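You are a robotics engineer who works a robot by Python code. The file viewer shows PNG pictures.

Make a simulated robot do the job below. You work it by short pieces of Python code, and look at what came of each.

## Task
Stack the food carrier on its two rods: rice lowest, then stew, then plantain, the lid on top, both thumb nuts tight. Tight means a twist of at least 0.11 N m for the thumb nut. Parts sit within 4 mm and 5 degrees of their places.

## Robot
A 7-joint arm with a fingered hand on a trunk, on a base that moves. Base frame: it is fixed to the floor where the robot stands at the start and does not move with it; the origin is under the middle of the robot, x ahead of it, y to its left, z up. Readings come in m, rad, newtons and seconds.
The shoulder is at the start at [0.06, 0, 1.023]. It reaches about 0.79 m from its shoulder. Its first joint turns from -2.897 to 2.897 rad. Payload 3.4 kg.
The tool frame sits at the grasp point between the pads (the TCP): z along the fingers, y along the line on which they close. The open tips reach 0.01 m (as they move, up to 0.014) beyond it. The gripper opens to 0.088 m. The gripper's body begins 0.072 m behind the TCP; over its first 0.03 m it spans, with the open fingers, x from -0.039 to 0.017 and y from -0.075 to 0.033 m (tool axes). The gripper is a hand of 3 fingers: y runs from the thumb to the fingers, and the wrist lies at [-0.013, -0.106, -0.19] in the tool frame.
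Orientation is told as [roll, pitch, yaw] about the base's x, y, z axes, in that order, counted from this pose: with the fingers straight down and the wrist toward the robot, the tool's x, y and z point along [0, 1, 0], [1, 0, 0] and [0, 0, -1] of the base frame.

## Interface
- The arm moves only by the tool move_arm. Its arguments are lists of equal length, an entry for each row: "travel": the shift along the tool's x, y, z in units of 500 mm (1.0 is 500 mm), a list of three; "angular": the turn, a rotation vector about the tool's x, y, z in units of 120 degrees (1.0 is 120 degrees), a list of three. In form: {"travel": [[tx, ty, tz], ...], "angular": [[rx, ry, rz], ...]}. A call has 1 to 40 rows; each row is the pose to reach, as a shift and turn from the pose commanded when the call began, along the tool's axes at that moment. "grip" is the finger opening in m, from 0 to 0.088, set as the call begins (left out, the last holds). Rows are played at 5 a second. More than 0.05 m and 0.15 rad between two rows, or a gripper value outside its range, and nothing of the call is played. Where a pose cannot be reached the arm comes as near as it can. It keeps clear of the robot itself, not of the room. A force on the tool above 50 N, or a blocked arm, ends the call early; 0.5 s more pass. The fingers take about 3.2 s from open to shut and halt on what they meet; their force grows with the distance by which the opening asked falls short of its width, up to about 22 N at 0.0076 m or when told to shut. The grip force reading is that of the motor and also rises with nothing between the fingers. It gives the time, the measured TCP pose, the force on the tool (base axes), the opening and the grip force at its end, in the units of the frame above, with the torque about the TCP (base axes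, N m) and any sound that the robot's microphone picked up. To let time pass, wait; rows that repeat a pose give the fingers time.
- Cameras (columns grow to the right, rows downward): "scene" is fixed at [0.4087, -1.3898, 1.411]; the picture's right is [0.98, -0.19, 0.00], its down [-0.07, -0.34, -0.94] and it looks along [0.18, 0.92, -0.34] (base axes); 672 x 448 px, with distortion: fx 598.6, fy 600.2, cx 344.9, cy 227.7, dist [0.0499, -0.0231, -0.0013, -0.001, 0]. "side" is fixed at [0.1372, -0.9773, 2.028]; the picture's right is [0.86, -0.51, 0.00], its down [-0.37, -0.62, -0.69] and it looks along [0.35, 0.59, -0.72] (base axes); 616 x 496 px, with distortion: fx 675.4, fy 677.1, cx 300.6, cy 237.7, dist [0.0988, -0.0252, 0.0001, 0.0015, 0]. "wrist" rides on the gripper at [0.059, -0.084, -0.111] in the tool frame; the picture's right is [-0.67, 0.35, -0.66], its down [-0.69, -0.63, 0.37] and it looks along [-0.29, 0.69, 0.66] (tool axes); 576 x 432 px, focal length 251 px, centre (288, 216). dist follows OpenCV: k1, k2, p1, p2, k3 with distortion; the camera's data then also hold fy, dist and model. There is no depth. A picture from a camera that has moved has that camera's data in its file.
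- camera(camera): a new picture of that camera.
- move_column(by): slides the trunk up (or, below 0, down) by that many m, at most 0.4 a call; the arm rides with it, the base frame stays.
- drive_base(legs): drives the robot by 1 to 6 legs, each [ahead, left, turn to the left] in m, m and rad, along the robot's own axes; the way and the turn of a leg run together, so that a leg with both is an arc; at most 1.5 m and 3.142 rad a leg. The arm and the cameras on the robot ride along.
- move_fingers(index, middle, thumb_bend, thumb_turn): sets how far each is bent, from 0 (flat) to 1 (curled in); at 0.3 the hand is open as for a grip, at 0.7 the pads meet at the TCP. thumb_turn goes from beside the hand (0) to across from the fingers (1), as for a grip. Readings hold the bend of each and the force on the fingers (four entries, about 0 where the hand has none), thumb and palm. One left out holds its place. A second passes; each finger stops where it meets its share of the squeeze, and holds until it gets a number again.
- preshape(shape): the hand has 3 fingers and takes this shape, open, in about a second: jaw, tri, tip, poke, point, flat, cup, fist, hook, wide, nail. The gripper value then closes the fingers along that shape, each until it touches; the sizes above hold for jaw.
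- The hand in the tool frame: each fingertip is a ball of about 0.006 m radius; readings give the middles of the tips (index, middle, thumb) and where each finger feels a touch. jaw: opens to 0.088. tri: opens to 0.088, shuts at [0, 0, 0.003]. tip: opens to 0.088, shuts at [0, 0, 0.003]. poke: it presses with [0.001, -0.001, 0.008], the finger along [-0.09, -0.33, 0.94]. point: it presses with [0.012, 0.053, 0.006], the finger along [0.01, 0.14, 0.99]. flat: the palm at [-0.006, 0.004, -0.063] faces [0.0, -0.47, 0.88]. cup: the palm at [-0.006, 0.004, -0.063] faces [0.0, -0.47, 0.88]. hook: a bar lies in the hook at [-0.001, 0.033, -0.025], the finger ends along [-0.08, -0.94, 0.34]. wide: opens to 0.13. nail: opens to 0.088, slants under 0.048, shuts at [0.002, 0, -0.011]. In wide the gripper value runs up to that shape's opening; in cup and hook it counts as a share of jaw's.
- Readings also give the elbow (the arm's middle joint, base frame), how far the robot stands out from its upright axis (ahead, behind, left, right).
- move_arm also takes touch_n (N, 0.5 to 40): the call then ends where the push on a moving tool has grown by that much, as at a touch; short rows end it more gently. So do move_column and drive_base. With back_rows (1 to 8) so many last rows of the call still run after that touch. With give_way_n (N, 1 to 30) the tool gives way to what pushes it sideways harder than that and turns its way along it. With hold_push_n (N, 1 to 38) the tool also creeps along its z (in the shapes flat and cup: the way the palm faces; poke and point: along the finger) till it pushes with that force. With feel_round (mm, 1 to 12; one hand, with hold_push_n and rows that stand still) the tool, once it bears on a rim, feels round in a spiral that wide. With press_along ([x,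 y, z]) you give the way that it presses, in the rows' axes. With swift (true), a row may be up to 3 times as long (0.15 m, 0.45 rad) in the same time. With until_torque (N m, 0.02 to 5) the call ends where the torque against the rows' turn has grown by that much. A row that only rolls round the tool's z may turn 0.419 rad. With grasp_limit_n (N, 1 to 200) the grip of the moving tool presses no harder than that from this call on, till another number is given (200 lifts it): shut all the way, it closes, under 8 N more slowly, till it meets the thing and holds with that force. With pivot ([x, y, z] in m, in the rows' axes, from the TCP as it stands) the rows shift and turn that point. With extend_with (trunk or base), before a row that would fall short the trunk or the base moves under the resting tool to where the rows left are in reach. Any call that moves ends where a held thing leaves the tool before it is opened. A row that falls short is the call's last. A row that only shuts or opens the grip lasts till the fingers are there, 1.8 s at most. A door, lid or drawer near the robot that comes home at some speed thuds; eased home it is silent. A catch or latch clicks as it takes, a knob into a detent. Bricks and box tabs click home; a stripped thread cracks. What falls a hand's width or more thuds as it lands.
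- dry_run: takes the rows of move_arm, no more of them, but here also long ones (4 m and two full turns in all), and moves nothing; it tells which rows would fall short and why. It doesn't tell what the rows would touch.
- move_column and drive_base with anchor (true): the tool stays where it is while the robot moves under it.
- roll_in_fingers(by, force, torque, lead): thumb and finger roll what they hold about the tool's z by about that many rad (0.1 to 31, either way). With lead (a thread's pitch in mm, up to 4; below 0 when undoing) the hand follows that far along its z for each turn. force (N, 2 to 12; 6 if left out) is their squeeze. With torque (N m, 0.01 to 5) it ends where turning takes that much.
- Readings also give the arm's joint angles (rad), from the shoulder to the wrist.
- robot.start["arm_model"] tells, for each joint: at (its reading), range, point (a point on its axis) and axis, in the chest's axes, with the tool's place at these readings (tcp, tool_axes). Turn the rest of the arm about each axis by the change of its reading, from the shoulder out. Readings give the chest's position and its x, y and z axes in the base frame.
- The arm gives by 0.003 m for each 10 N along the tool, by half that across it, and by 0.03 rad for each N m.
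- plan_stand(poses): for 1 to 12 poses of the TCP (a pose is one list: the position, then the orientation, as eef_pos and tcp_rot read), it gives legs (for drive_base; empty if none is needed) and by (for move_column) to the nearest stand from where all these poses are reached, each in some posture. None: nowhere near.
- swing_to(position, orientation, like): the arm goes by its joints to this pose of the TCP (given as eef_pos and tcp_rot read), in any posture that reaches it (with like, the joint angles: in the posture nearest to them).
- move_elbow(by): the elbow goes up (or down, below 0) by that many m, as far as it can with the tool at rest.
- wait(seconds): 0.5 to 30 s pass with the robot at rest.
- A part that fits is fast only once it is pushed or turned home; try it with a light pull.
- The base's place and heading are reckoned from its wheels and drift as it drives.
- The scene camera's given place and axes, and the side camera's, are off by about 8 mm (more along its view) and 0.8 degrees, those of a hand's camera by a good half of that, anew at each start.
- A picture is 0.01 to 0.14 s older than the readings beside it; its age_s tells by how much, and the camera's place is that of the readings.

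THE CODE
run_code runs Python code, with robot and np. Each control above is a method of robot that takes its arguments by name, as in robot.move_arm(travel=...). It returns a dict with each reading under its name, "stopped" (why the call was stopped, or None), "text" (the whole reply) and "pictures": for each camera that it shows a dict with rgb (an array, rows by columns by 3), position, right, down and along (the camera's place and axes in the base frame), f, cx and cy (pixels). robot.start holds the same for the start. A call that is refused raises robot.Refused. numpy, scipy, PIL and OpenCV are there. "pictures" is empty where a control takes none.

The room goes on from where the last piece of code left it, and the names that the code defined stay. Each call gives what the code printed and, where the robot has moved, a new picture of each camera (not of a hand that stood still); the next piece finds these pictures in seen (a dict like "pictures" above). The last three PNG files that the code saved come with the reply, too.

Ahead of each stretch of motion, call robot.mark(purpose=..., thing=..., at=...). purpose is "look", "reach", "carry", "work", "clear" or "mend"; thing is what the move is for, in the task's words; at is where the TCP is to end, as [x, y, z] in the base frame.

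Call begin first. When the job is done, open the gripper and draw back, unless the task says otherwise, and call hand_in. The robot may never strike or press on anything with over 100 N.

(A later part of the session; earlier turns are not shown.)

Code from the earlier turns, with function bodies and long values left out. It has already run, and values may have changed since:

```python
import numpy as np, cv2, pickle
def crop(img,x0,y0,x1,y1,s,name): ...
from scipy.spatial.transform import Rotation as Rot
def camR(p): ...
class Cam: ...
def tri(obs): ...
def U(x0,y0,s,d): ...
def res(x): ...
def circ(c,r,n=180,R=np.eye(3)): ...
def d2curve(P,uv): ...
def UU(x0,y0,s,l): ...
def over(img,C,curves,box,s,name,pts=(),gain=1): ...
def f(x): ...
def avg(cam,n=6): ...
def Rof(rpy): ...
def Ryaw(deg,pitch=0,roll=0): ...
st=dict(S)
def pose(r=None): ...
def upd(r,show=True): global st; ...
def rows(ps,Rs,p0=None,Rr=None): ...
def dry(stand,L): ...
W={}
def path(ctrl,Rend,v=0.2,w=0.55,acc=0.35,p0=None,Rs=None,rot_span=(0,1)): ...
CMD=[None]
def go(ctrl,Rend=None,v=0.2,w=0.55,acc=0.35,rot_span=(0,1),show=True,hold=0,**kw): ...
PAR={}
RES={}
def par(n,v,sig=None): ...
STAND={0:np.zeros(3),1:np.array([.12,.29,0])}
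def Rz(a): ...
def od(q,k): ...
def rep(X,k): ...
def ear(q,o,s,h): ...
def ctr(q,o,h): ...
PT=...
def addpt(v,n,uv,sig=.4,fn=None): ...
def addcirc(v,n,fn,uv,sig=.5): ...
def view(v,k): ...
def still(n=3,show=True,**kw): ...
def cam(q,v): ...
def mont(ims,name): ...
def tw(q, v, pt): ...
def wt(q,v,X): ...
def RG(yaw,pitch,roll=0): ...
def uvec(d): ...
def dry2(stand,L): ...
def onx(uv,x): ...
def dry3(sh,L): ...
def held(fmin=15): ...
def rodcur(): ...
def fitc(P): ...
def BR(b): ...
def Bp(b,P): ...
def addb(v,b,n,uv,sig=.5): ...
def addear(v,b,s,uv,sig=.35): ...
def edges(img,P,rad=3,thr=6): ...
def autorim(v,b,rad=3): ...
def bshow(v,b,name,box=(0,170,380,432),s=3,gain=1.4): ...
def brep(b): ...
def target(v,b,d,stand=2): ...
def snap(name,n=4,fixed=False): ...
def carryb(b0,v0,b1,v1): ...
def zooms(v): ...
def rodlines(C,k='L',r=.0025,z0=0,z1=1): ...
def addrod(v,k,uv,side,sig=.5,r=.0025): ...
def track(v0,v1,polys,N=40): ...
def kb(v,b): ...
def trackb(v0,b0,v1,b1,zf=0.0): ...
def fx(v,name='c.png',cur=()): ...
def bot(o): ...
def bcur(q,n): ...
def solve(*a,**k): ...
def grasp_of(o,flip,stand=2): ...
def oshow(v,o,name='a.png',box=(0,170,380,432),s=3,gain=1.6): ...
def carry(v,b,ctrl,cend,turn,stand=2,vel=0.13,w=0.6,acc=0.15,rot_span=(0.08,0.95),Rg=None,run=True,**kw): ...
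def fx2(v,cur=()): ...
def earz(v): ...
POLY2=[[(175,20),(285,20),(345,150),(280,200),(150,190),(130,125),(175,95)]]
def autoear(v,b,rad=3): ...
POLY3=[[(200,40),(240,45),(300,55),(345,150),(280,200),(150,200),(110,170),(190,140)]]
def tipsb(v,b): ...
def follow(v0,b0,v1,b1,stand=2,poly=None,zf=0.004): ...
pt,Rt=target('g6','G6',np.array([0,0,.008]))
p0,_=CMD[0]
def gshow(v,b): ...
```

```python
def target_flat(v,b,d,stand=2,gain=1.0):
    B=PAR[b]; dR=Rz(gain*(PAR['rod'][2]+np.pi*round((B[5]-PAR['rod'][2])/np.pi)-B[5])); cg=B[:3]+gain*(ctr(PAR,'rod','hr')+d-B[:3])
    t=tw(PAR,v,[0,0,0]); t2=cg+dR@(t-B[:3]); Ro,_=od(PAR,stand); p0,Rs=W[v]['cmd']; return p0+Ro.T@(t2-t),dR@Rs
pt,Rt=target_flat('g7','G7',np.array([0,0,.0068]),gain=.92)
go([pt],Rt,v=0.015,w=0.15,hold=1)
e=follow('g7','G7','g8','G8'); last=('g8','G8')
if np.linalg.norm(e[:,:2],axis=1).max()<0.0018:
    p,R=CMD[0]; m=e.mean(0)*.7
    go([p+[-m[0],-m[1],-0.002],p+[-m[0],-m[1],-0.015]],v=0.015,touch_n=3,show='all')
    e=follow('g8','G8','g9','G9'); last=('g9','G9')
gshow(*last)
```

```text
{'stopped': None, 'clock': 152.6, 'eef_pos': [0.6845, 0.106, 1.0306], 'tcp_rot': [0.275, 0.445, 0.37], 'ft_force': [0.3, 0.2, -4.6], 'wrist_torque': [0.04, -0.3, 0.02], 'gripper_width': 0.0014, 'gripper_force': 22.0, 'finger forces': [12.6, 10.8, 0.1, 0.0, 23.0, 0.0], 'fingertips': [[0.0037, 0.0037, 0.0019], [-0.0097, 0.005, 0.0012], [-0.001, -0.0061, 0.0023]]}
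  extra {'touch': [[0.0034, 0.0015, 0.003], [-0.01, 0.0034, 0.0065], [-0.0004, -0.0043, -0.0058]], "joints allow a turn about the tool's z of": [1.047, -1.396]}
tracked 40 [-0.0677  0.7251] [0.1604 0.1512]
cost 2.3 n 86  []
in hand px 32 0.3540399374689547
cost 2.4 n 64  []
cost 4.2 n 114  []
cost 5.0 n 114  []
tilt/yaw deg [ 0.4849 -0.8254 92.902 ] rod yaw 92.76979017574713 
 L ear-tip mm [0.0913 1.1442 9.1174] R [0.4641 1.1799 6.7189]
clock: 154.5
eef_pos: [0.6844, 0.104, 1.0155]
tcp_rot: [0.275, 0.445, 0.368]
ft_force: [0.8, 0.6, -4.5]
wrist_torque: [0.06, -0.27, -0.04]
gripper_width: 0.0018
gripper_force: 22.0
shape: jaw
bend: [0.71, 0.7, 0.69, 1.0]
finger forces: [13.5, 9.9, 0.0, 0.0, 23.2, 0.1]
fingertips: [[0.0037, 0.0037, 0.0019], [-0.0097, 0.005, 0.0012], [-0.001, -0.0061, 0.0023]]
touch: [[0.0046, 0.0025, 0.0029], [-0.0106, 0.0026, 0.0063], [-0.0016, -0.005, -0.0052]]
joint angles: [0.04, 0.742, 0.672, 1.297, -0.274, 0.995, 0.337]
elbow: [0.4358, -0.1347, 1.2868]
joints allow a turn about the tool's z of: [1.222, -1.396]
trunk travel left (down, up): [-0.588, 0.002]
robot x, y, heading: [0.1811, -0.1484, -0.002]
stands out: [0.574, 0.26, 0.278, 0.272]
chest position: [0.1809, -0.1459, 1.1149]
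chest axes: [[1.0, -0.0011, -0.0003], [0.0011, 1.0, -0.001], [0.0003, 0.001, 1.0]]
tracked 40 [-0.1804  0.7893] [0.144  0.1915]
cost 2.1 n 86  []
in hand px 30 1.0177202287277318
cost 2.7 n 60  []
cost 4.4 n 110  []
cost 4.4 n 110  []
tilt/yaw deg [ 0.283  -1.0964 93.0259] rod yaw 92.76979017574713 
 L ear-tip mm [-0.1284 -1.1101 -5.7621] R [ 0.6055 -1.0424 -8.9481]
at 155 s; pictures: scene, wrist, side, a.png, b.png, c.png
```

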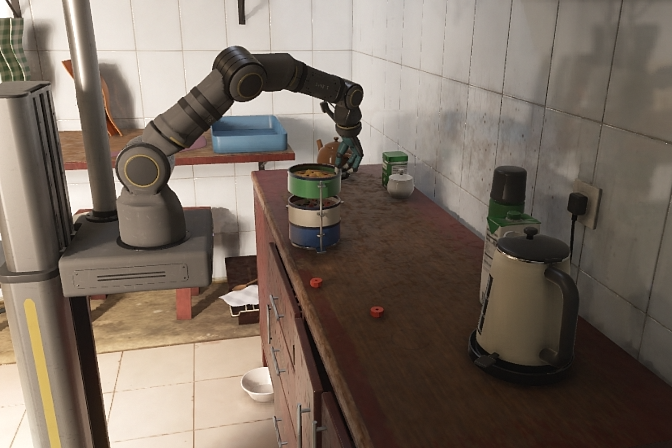

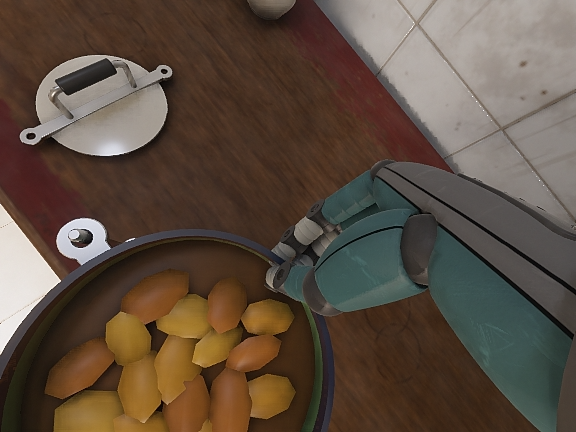

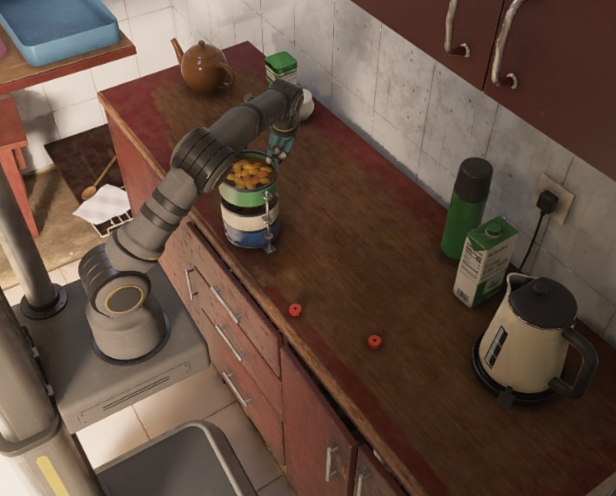

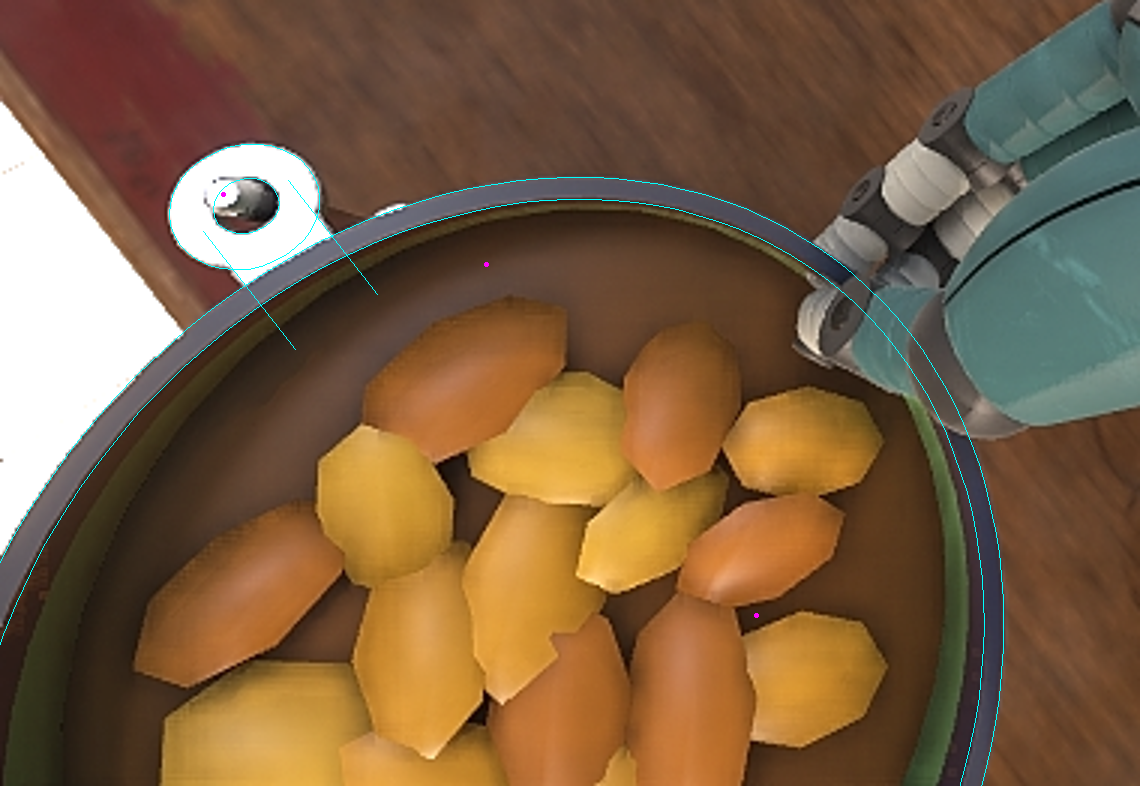

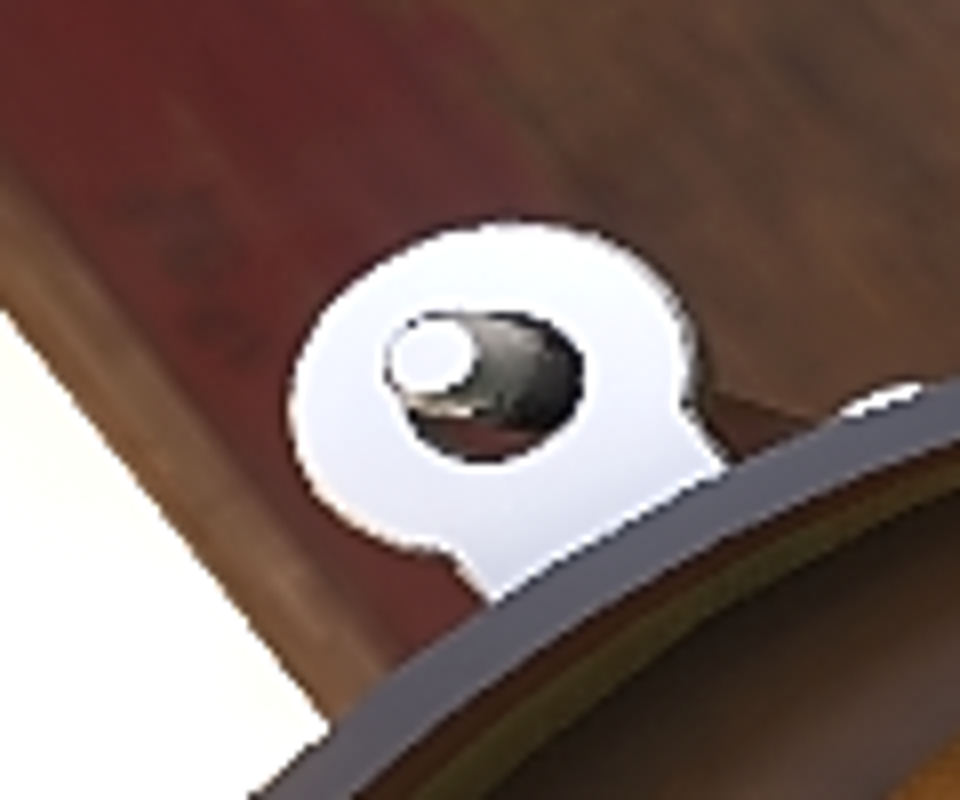

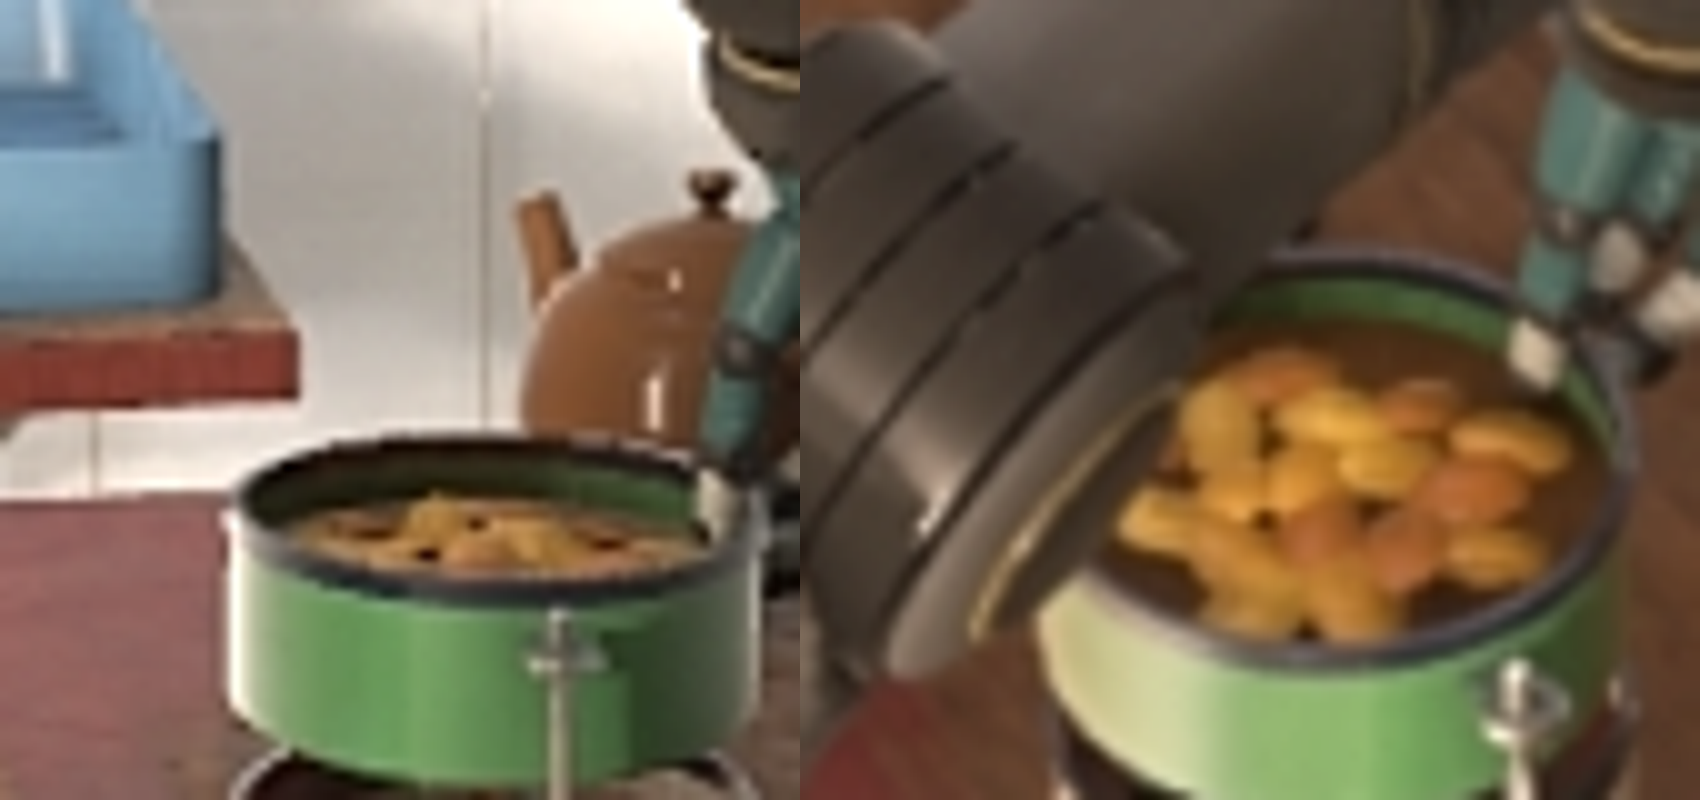

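```python
p,R=CMD[0]
go([p+[0,0.0007,-0.029]],Rot.from_rotvec([-0.016,0,0]).as_matrix()@R,v=0.02,touch_n=4.5,rot_span=(0,.6),show='all')
e=follow('g9','G9','g10','G10'); print(PAR['G10']); fx('g10')
over(W['g7']['rgb'],cam(PAR,'g7'),[],(25,50,195,170),6,'a.png',[PT['lidN'](PAR),PT['lidF'](PAR)],gain=1.2)
over(W['g3']['rgb'],cam(PAR,'g3'),[],(375,290,425,340),16,'b.png',[PT['n2'](PAR)],gain=1.2)
```

```text
clock: 157.1
eef_pos: [0.6842, 0.1061, 0.9884]
tcp_rot: [0.26, 0.446, 0.36]
ft_force: [-0.3, 0.7, -4.3]
wrist_torque: [0.05, -0.32, -0.01]
gripper_width: 0.0015
gripper_force: 21.8
shape: jaw
bend: [0.71, 0.7, 0.69, 1.0]
finger forces: [12.7, 10.1, 0.1, 0.1, 22.9, 0.0]
fingertips: [[0.0037, 0.0037, 0.0019], [-0.0097, 0.005, 0.0012], [-0.001, -0.0061, 0.0023]]
touch: [[0.0039, 0.0016, 0.0026], [-0.0116, 0.003, 0.0076], [-0.0009, -0.0054, -0.0048]]
joint angles: [0.016, 0.773, 0.644, 1.318, -0.297, 0.942, 0.349]
elbow: [0.4425, -0.1295, 1.2827]
joints allow a turn about the tool's z of: [1.222, -1.396]
trunk travel left (down, up): [-0.589, 0.001]
robot x, y, heading: [0.1811, -0.1484, -0.002]
stands out: [0.574, 0.26, 0.282, 0.272]
chest position: [0.1807, -0.146, 1.1148]
chest axes: [[1.0, -0.0011, -0.0002], [0.0011, 1.0, -0.0009], [0.0002, 0.0009, 1.0]]
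stopped in row 10: the force on the tool changed by as much as was asked; the commanded pose now lies on the row's line, as far along as the tool got
tracked 39 [-0.0985 -0.3385] [0.0811 0.0985]
cost 0.6 n 84  []
in hand px 31 1.2515655381998352
cost 1.5 n 62  []
cost 3.6 n 110  []
cost 7.7 n 112  ["('g10', 'G10earL')"]
tilt/yaw deg [ 0.0751  0.2709 93.4053] rod yaw 92.76979017574713 
 L ear-tip mm [ -0.3292  -0.0728 -33.0301] R [  1.5153   0.0285 -32.2429]
[0.6169 0.0924 0.9873 0.0013 0.0047 1.6302]
at 157 s; pictures: scene, wrist, side, c.png, a.png, b.png
```

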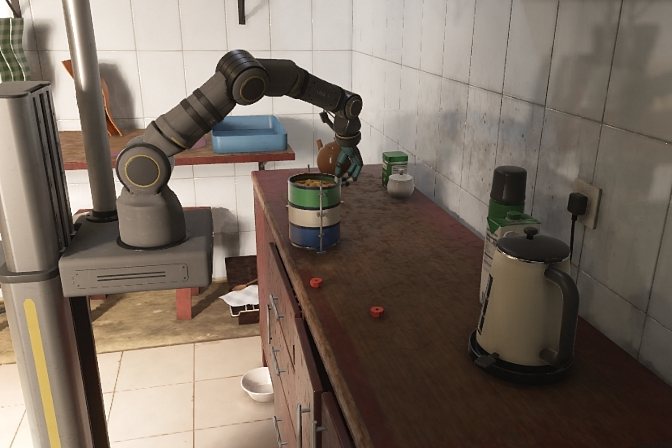

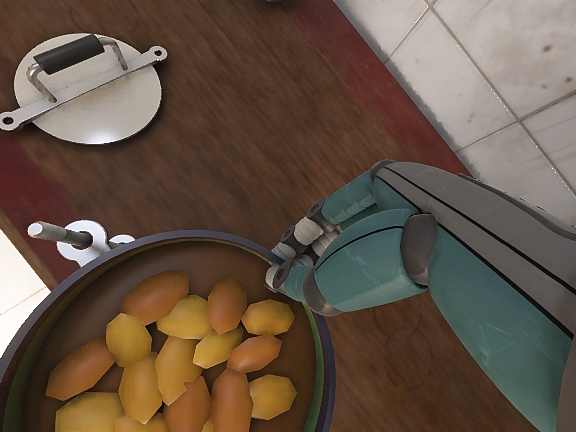

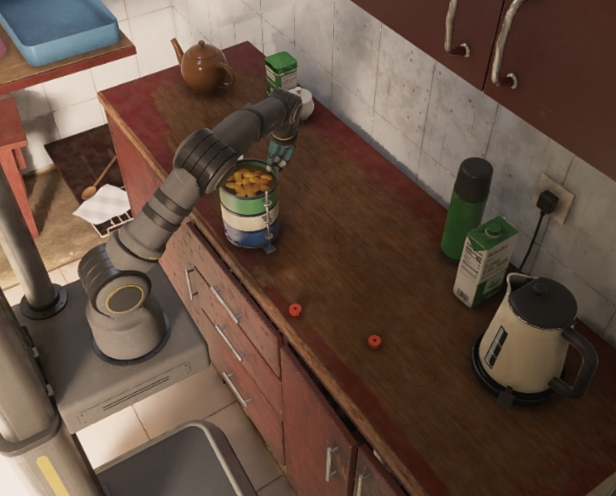

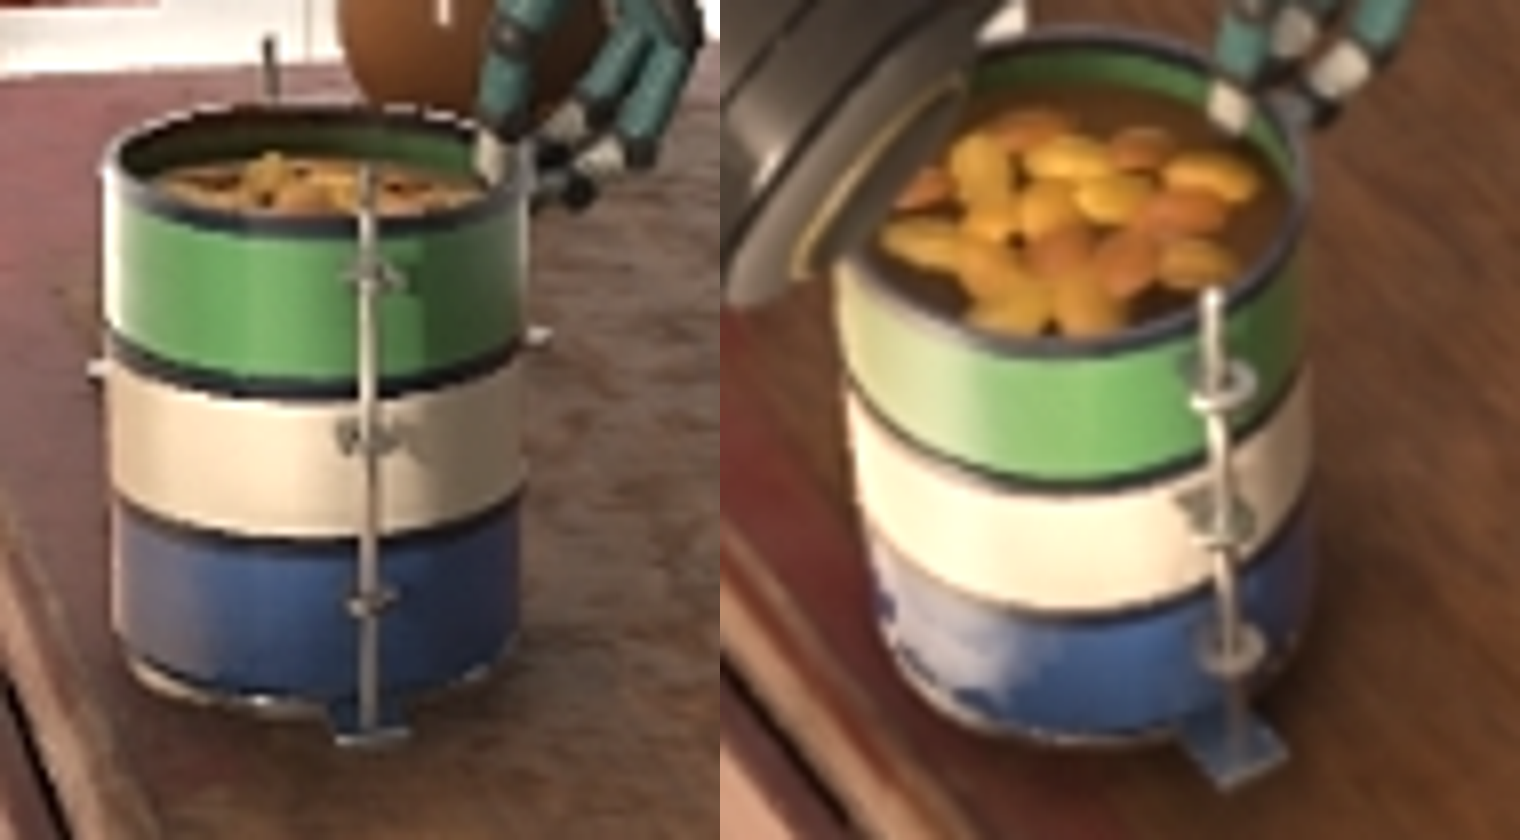

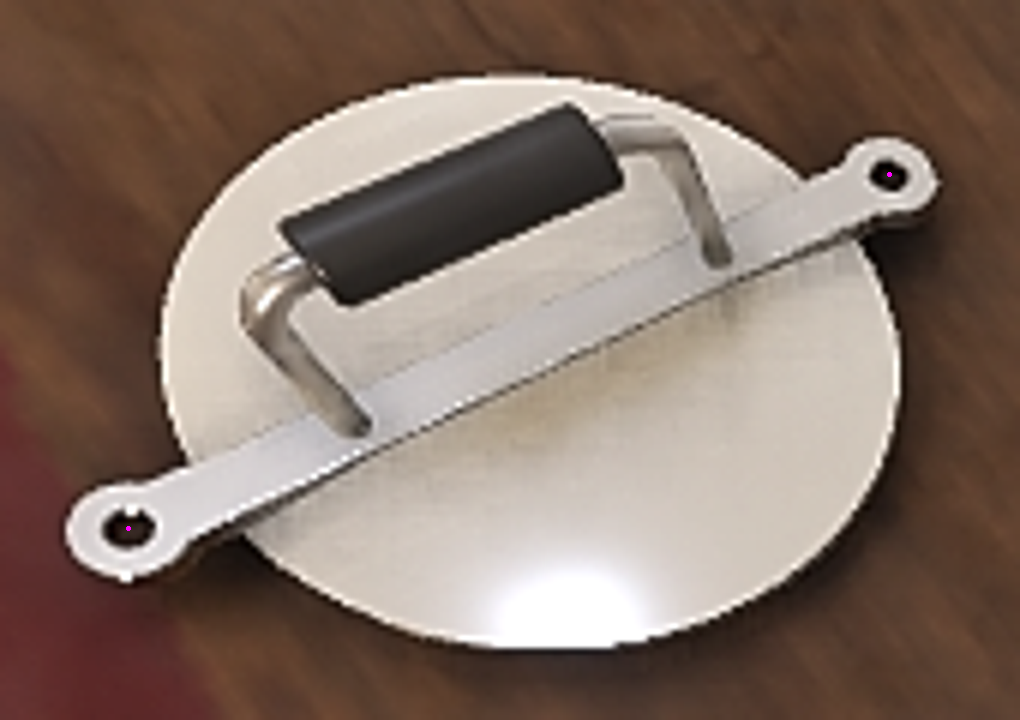

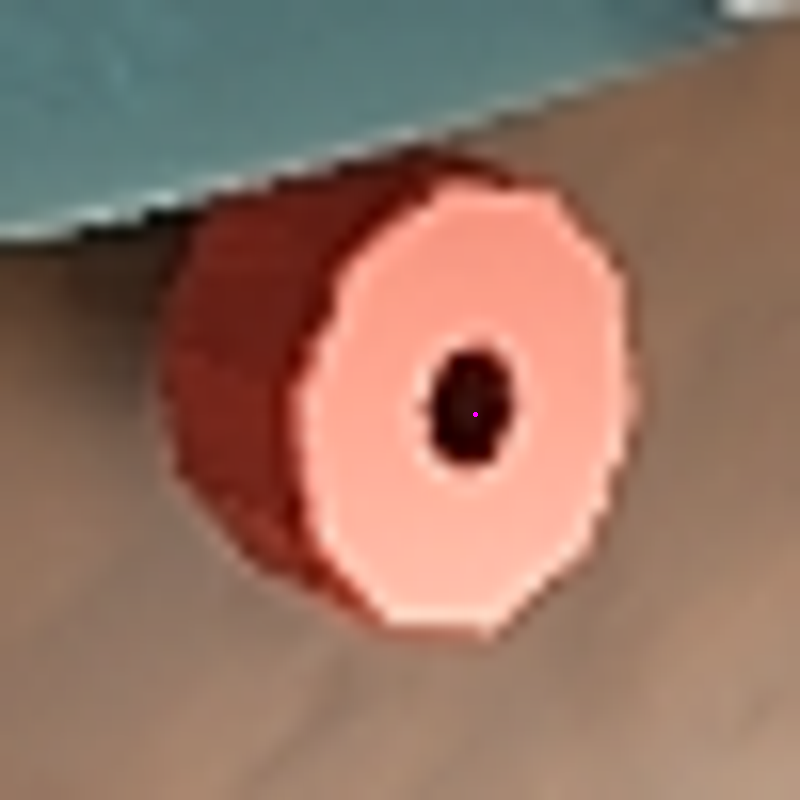

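```python
Cg=cam(PAR,'g7'); Cd1=cam(PAR,'d1'); lc=ctr(PAR,'lid','hl'); ld=uvec(np.degrees(PAR['lid'][2])); ln=np.cross(ld,[0,0,1])
for uv in UU(25,50,6,[(430,158),(480,247),(455,202),(315,262),(598,145)]):
    d=Cg.ray(uv); X_=Cg.t+d*((lc-Cg.t)@ln)/(d@ln); print(X_,(X_-lc)@ld,abs(d@ln))
C=cam(PAR,'g3'); print('nut top',fitc(C.onz(UU(375,290,16,[(292,390),(450,180),(545,185),(622,260),(640,400),(592,540),(492,635),(380,625),(310,530),(340,265)]),PAR['zt'][0]+PAR['hn'][0])))
yl=np.degrees(PAR['lid'][2])+90
p,R=pose()
ctrl=[p+[0.003,-0.004,0.07],(0.675,0.15,1.08),(lc[0],lc[1]-0.15,1.06)]
ps,RR=path(ctrl,RG(yl,0),v=0.15,w=0.65,rot_span=(0.2,1))
d=robot.dry_run(**rows(ps,RR)); print(len(ps),d['text']); assert 'every row' in d['text']
robot.mark(purpose='clear',thing='plantain',at=list(p+[0,0,0.06]))
still(2,grip=0.026)
assert max(st['finger forces'])<1
robot.mark(purpose='reach',thing='lid',at=[lc[0],lc[1],0.886])
go(ctrl,RG(yl,0),v=0.15,w=0.65,rot_span=(0.2,1),grip=0.036)
upd(robot.drive_base(legs=[[0,0.15,0]]),'all'); CMD[0]=None
STAND[3]=np.array([.18,0,0]); par('od3',PAR['od2'],[.003,.003,.005])
snap('l1',fixed=True); view('l1',3); fx('l1')
over(W['l1']['rgb'],cam(PAR,'l1'),[],(0,130,330,432),3.4,'a.png',[PT['lidN'](PAR),PT['lidF'](PAR)],gain=1.2)
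```

```text
[0.6572 0.3739 0.894 ] -0.000202479594408687 0.6733471555418107
[0.6564 0.3738 0.8713] -0.0010761246938092623 0.6441425006371928
[0.6569 0.3738 0.8832] -0.0005758340593385287 0.6592238928624513
[0.6311 0.3712 0.8831] -0.02646431893485494 0.6610523190818006
[0.6846 0.3767 0.8824] 0.027265597064571705 0.6527855924916457
nut top [ 0.682  -0.3383  0.0135]
16 every row is in reach
fingertips at the last pose, as now bent (base frame): [[0.653, 0.226, 1.06], [0.667, 0.229, 1.06], [0.659, 0.217, 1.06]]
{'stopped': None, 'clock': 159.3, 'eef_pos': [0.6836, 0.106, 0.9888], 'tcp_rot': [0.258, 0.448, 0.358], 'ft_force': [-0.7, 0.1, 0.3], 'wrist_torque': [0.01, -0.01, -0.01], 'gripper_width': 0.0261, 'gripper_force': 0.0, 'finger forces': [0.0, 0.0, 0.0, 0.1, 0.1, 0.0], 'fingertips': [[0.0053, 0.0199, 0.0028], [-0.0085, 0.0181, 0.0032], [0.0004, -0.0196, 0.0018]]}
  extra {'mean force': [-0.06, 0.02, -0.46], "joints allow a turn about the tool's z of": [1.222, -1.396]}
{'stopped': None, 'clock': 163.0, 'eef_pos': [0.658, 0.2227, 1.0611], 'tcp_rot': [0.003, -0.002, 1.68], 'ft_force': [-0.4, -1.1, 0.8], 'wrist_torque': [-0.01, 0.0, 0.01], 'gripper_width': 0.0355, 'gripper_force': 0.0, 'finger forces': [0.0, 0.1, 0.1, 0.1, 0.0, 0.0], 'fingertips': [[0.0051, 0.0237, 0.0021], [-0.0096, 0.024, 0.0027], [0.0, -0.0242, 0.0021]]}
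  extra {"joints allow a turn about the tool's z of": [2.443, -0.349]}
clock: 164.6
eef_pos: [0.6567, 0.3746, 1.061]
tcp_rot: [0.003, -0.002, 1.682]
ft_force: [0.8, 0.4, -0.7]
wrist_torque: [0.01, 0.01, 0.03]
gripper_width: 0.0355
gripper_force: 0.0
shape: jaw
bend: [0.54, 0.54, 0.54, 1.0]
finger forces: [0.1, 0.0, 0.0, 0.1, 0.1, 0.1]
fingertips: [[0.0051, 0.0237, 0.0021], [-0.0096, 0.024, 0.0027], [0.0, -0.0242, 0.0021]]
joint angles: [-0.04, 0.983, 1.061, 1.025, -0.302, 1.082, -0.939]
elbow: [0.4655, 0.0449, 1.2483]
trunk travel left (down, up): [-0.588, 0.002]
robot x, y, heading: [0.1803, 0.0059, -0.005]
stands out: [0.553, 0.26, 0.425, 0.271]
chest position: [0.1815, 0.0065, 1.1145]
chest axes: [[1.0, 0.0003, 0.0], [-0.0003, 1.0, -0.0012], [0.0, 0.0012, 1.0]]
at 165 s; pictures: scene, wrist, side, c.png, a.png
```

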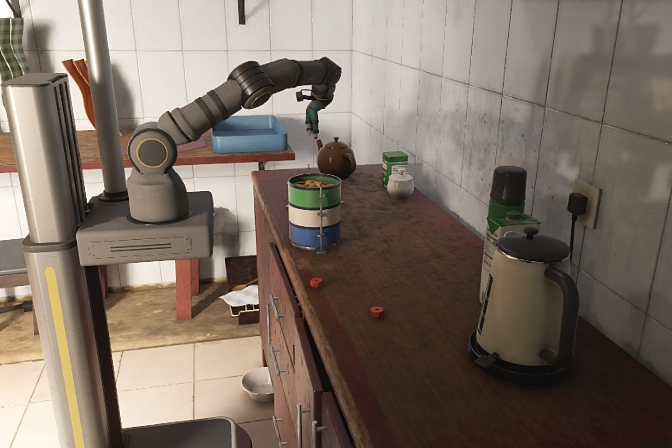

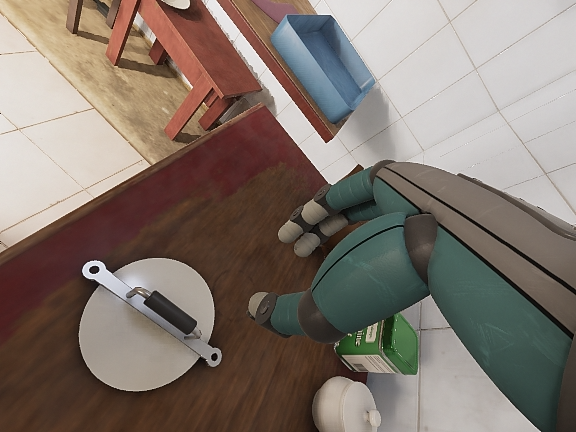

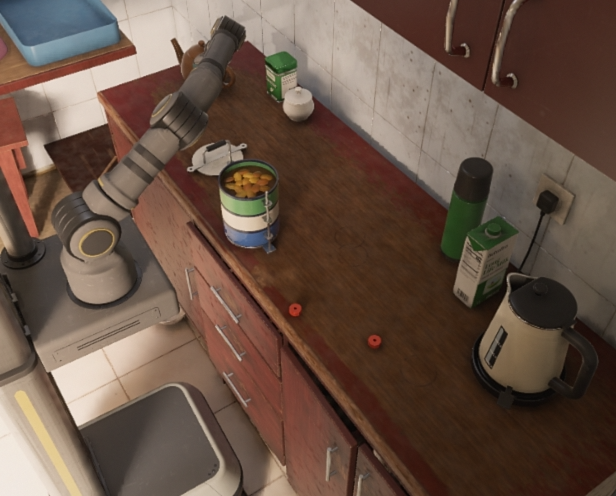

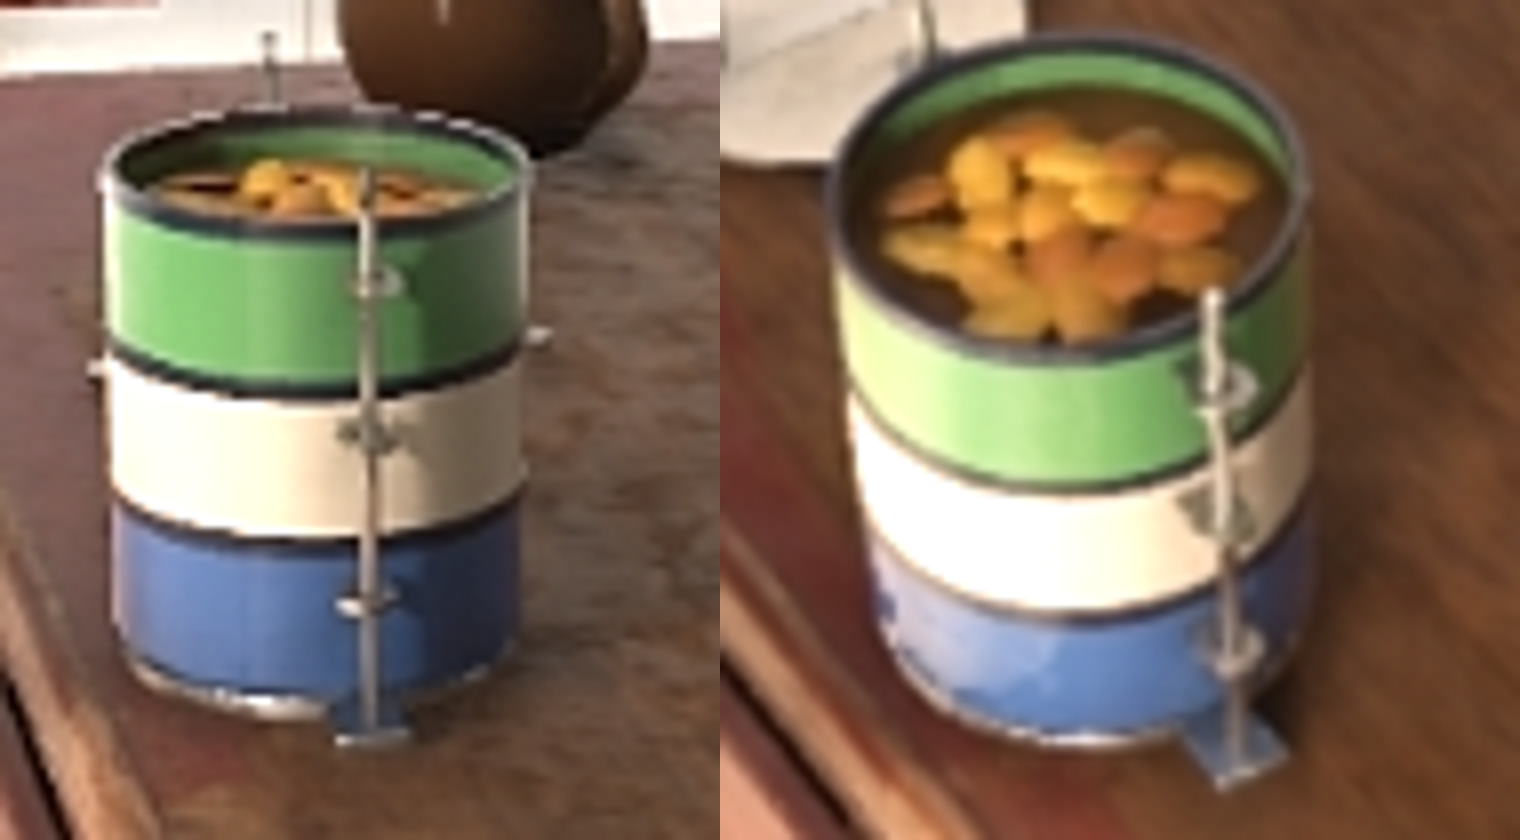

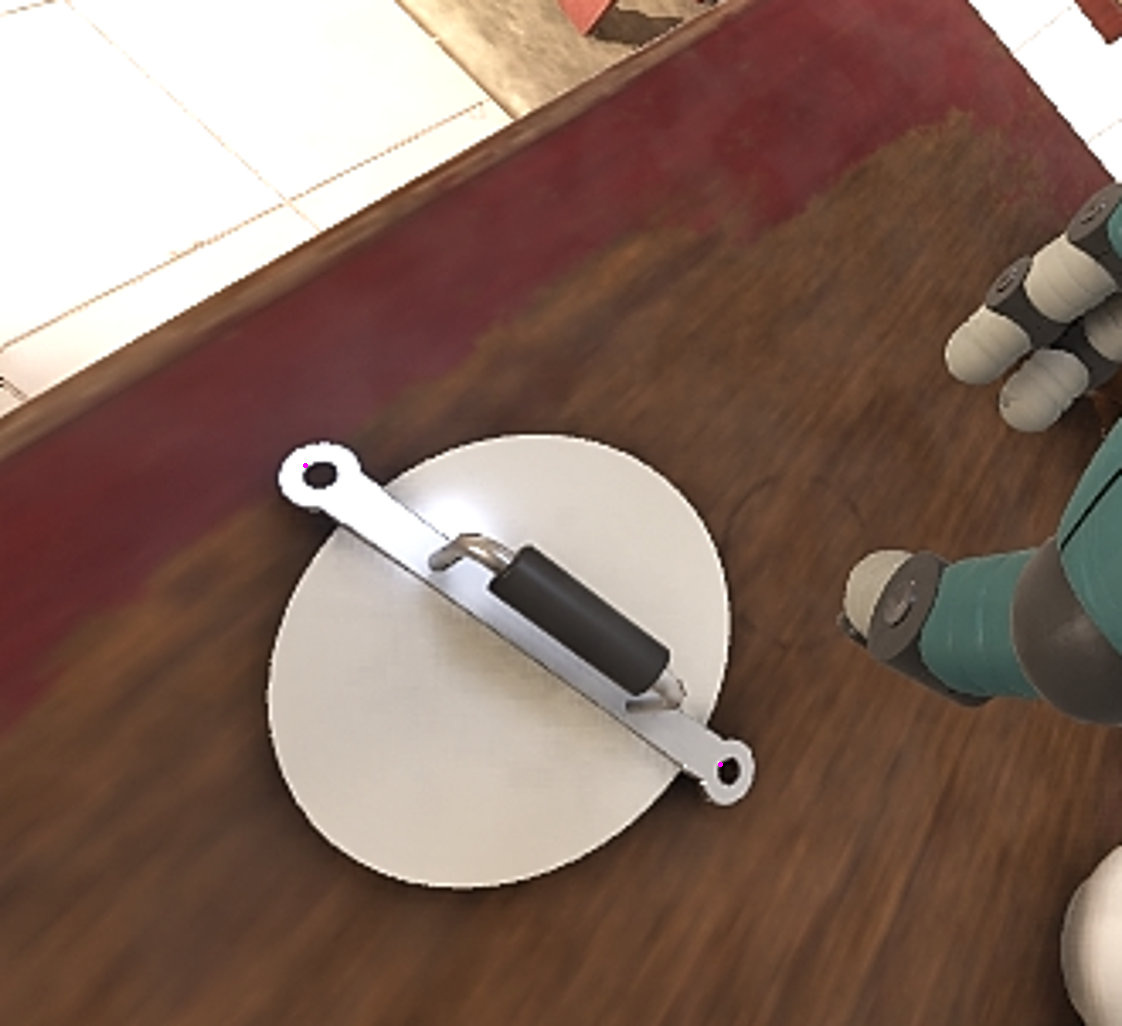

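```python
addpt('g7','lidN',UU(25,50,6,(128,527)));addpt('g7','lidF',UU(25,50,6,(888,175)))
addpt('l1','lidN',UU(0,130,3.4,(320,474)));addpt('l1','lidF',UU(0,130,3.4,(727,771)))
solve(free=['od3','e_l1','lid'],keys=[k for k in RES if k[1] in('lidN','lidF')],show=['od3','lid'])
hz=0.883
gw=np.array([*PAR['lid'][:2],hz+0.0015]); yl=np.degrees(PAR['lid'][2]-PAR['od3'][2])+90
pt=rep(gw,3); print(pt,yl)
go([pt+[0,0,.12],pt+[0,0,0.03]],RG(yl,0),v=0.12)
snap('l2',fixed=True); view('l2',3)
over(W['l2']['rgb'],cam(PAR,'l2'),[],(90,150,360,420),4,'a.png',[PT['lidN'](PAR),PT['lidF'](PAR),[*PAR['lid'][:2],hz]],gain=1.2); print(st['elbow'])
```

```text
cost 5.1 n 33  []
od3 [-0.004  -0.0003  0.0042] +- [0.0014 0.0016 0.003 ]
lid [0.6574 0.374  0.101 ] +- [0.0002 0.0002 0.0023]
[0.663  0.3722 0.8845] 95.54258914547313
{'stopped': None, 'clock': 166.8, 'eef_pos': [0.664, 0.3719, 0.9135], 'tcp_rot': [0.004, -0.002, 1.669], 'ft_force': [0.1, 0.6, 0.0], 'wrist_torque': [-0.03, -0.04, 0.02], 'gripper_width': 0.0355, 'gripper_force': 0.1, 'finger forces': [0.1, 0.0, 0.0, 0.0, 0.0, 0.1], 'fingertips': [[0.0051, 0.0237, 0.0021], [-0.0096, 0.024, 0.0027], [0.0, -0.0242, 0.0021]]}
  extra {"joints allow a turn about the tool's z of": [2.618, -0.524]}
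[0.4877, 0.0393, 1.1896]
at 167 s; pictures: scene, wrist, side, a.png
```

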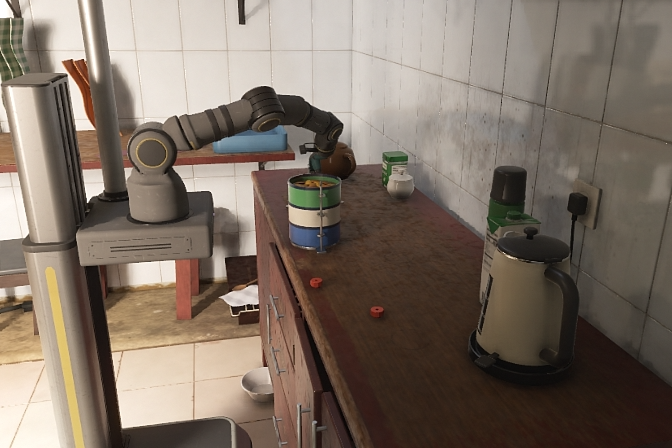

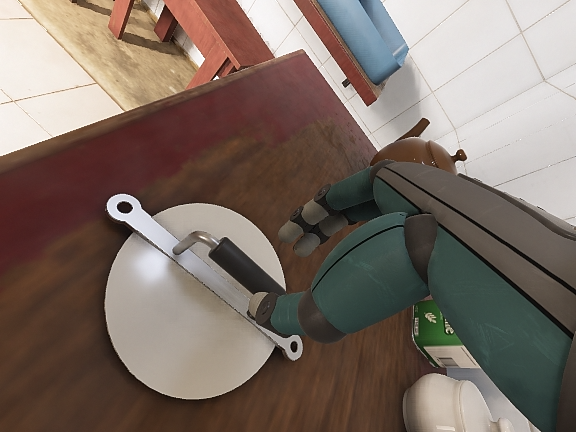

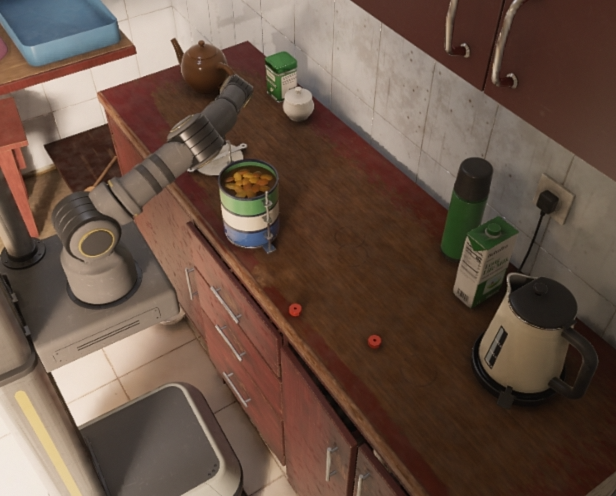

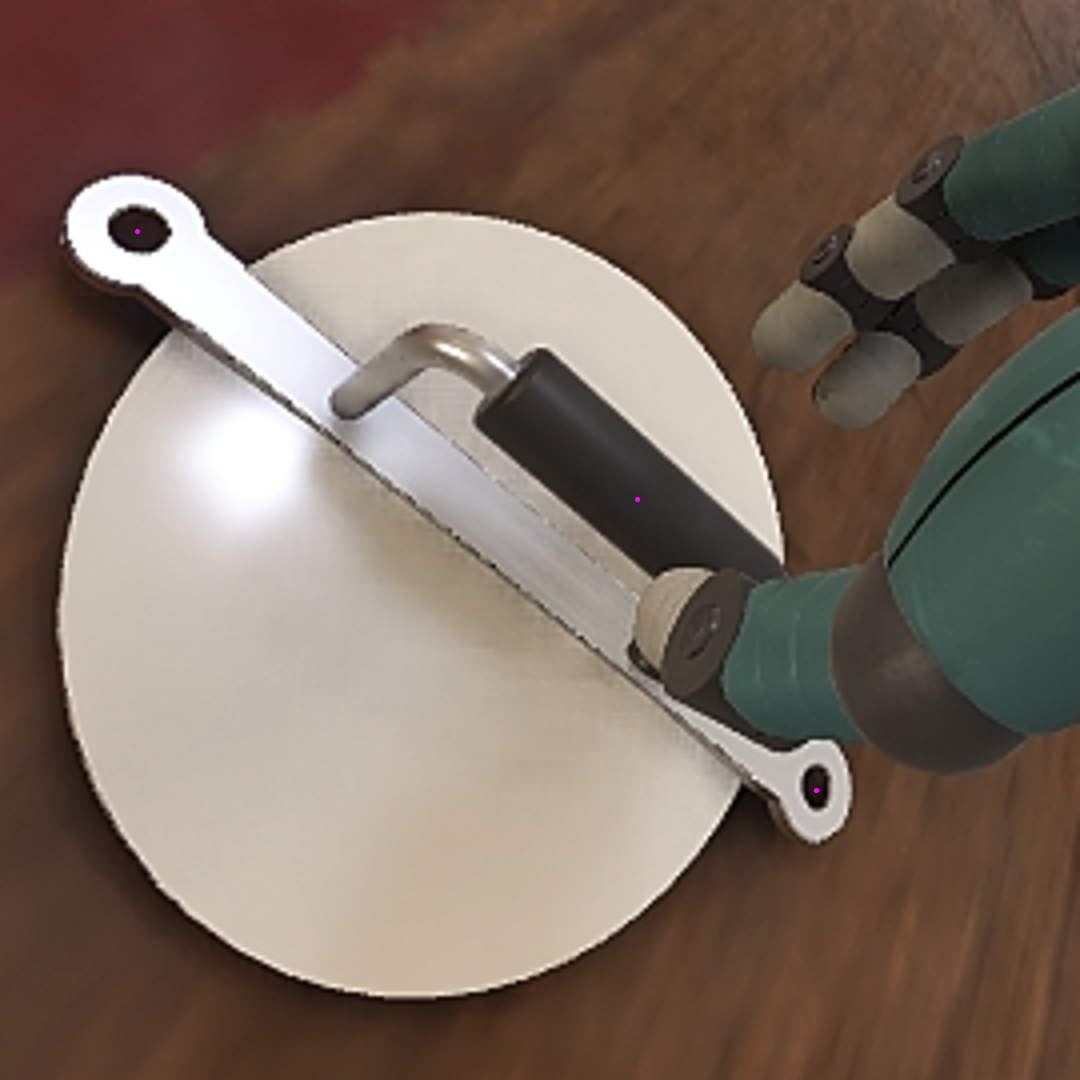

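```python
addpt('l2','lidN',UU(90,150,4,(138,229)));addpt('l2','lidF',UU(90,150,4,(817,787)))
par('Rl',.069,.005);par('hd',.006,.005)
addcirc('l2','disc',lambda q:circ(ctr(q,'lid','hd'),q['Rl']),UU(90,150,4,[(430,211),(620,272),(740,400),(58,620),(100,410),(160,885),(420,998),(640,910),(730,800)]))
addcirc('l1','disc',lambda q:circ(ctr(q,'lid','hd'),q['Rl']),UU(0,130,3.4,[(540,434),(680,495),(731,620),(268,700),(320,830),(460,888),(620,825)]))
addcirc('g7','disc',lambda q:circ(ctr(q,'lid','hd'),q['Rl']),UU(25,50,6,[(160,350),(510,72),(902,385),(560,649),(300,130),(800,570)]))
solve(free=['od3','e_l1','e_l2','lid','Rl','hd','hl'],keys=[k for k in RES if k[1] in('lidN','lidF','disc')],show=['od3','lid','Rl','hd','hl'])
gw=np.array([*PAR['lid'][:2],hz+0.0015])+0.001*uvec(yl+90)
p,R=CMD[0]; pt=p+gw-tw(PAR,'l2',[0,0,0]); print(pt)
go([pt],R,v=0.05,grip=0.028)
still(3,grip=0.0,grasp_limit_n=12,show='all')
assert st['gripper_force']>7
robot.mark(purpose='carry',thing='lid',at=[0.62,0.09,1.05])
go([pt+[0,0,.02]],v=0.03,hold=2,show='all')
snap('l3',fixed=True); view('l3',3)
over(W['l3']['rgb'],None,[],(90,130,370,420),4,'a.png',gain=1.2)
```

```text
cost 19.5 n 68  ["('l2', 'disc')"]
od3 [-0.0037 -0.0005  0.0038] +- [0.0011 0.0013 0.0026]
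lid [0.6575 0.374  0.101 ] +- [0.0002 0.0003 0.0022]
Rl [0.0691] +- [0.0002]
hd [0.0065] +- [0.0005]
hl [0.0116] +- [0.0004]
[0.6597 0.3738 0.8855]
{'stopped': None, 'clock': 168.3, 'eef_pos': [0.6603, 0.3741, 0.884], 'tcp_rot': [0.004, -0.002, 1.669], 'ft_force': [-0.2, 0.4, 0.0], 'wrist_torque': [-0.02, 0.0, 0.02], 'gripper_width': 0.0249, 'gripper_force': 0.1, 'finger forces': [0.0, 0.0, 0.1, 0.0, 0.0, 0.0], 'fingertips': [[0.0046, 0.0197, 0.0043], [-0.0089, 0.0196, 0.0037], [-0.0005, -0.0192, 0.0035]]}
  extra {"joints allow a turn about the tool's z of": [2.618, -0.524]}
clock: 170.0
eef_pos: [0.6604, 0.3741, 0.8835]
tcp_rot: [0.004, -0.002, 1.669]
ft_force: [0.6, 0.5, -0.2]
mean force: [-0.02, 0.07, -0.27]
wrist_torque: [0.03, 0.0, 0.0]
gripper_width: 0.0116
gripper_force: 11.9
shape: jaw
bend: [0.65, 0.65, 0.65, 1.0]
finger forces: [7.1, 4.4, 0.0, 0.1, 11.7, 0.1]
fingertips: [[0.005, 0.011, 0.0024], [-0.009, 0.0124, 0.0025], [-0.0002, -0.0118, 0.002]]
touch: [[0.0049, 0.0076, 0.0024], [-0.0086, 0.0091, 0.0016], [-0.0001, -0.0082, 0.0023]]
joint angles: [-0.044, 1.253, 0.932, 1.15, -0.358, 0.75, -1.075]
elbow: [0.4909, 0.0405, 1.1776]
joints allow a turn about the tool's z of: [2.618, -0.524]
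trunk travel left (down, up): [-0.588, 0.002]
robot x, y, heading: [0.1803, 0.0058, -0.005]
stands out: [0.557, 0.26, 0.415, 0.271]
chest position: [0.1816, 0.0061, 1.1145]
chest axes: [[1.0, 0.0003, -0.0002], [-0.0003, 1.0, -0.001], [0.0002, 0.001, 1.0]]
clock: 171.6
eef_pos: [0.6599, 0.3741, 0.904]
tcp_rot: [0.004, -0.002, 1.669]
ft_force: [0.0, -0.2, -1.4]
mean force: [-0.14, -0.14, -1.78]
wrist_torque: [0.01, -0.01, -0.02]
gripper_width: 0.0116
gripper_force: 11.9
shape: jaw
bend: [0.65, 0.65, 0.65, 1.0]
finger forces: [7.3, 4.6, 0.1, 0.1, 11.7, 0.0]
fingertips: [[0.005, 0.011, 0.0024], [-0.009, 0.0124, 0.0025], [-0.0002, -0.0118, 0.002]]
touch: [[0.0054, 0.0082, 0.0031], [-0.0093, 0.0084, 0.0016], [0.0004, -0.0085, 0.0025]]
joint angles: [-0.038, 1.211, 0.944, 1.157, -0.347, 0.778, -1.058]
elbow: [0.489, 0.0419, 1.1877]
joints allow a turn about the tool's z of: [2.618, -0.524]
trunk travel left (down, up): [-0.588, 0.002]
robot x, y, heading: [0.1803, 0.0058, -0.005]
stands out: [0.557, 0.26, 0.415, 0.271]
chest position: [0.1816, 0.0061, 1.1145]
chest axes: [[1.0, 0.0003, -0.0002], [-0.0003, 1.0, -0.001], [0.0002, 0.001, 1.0]]
at 172 s; pictures: scene, wrist, side, a.png
```

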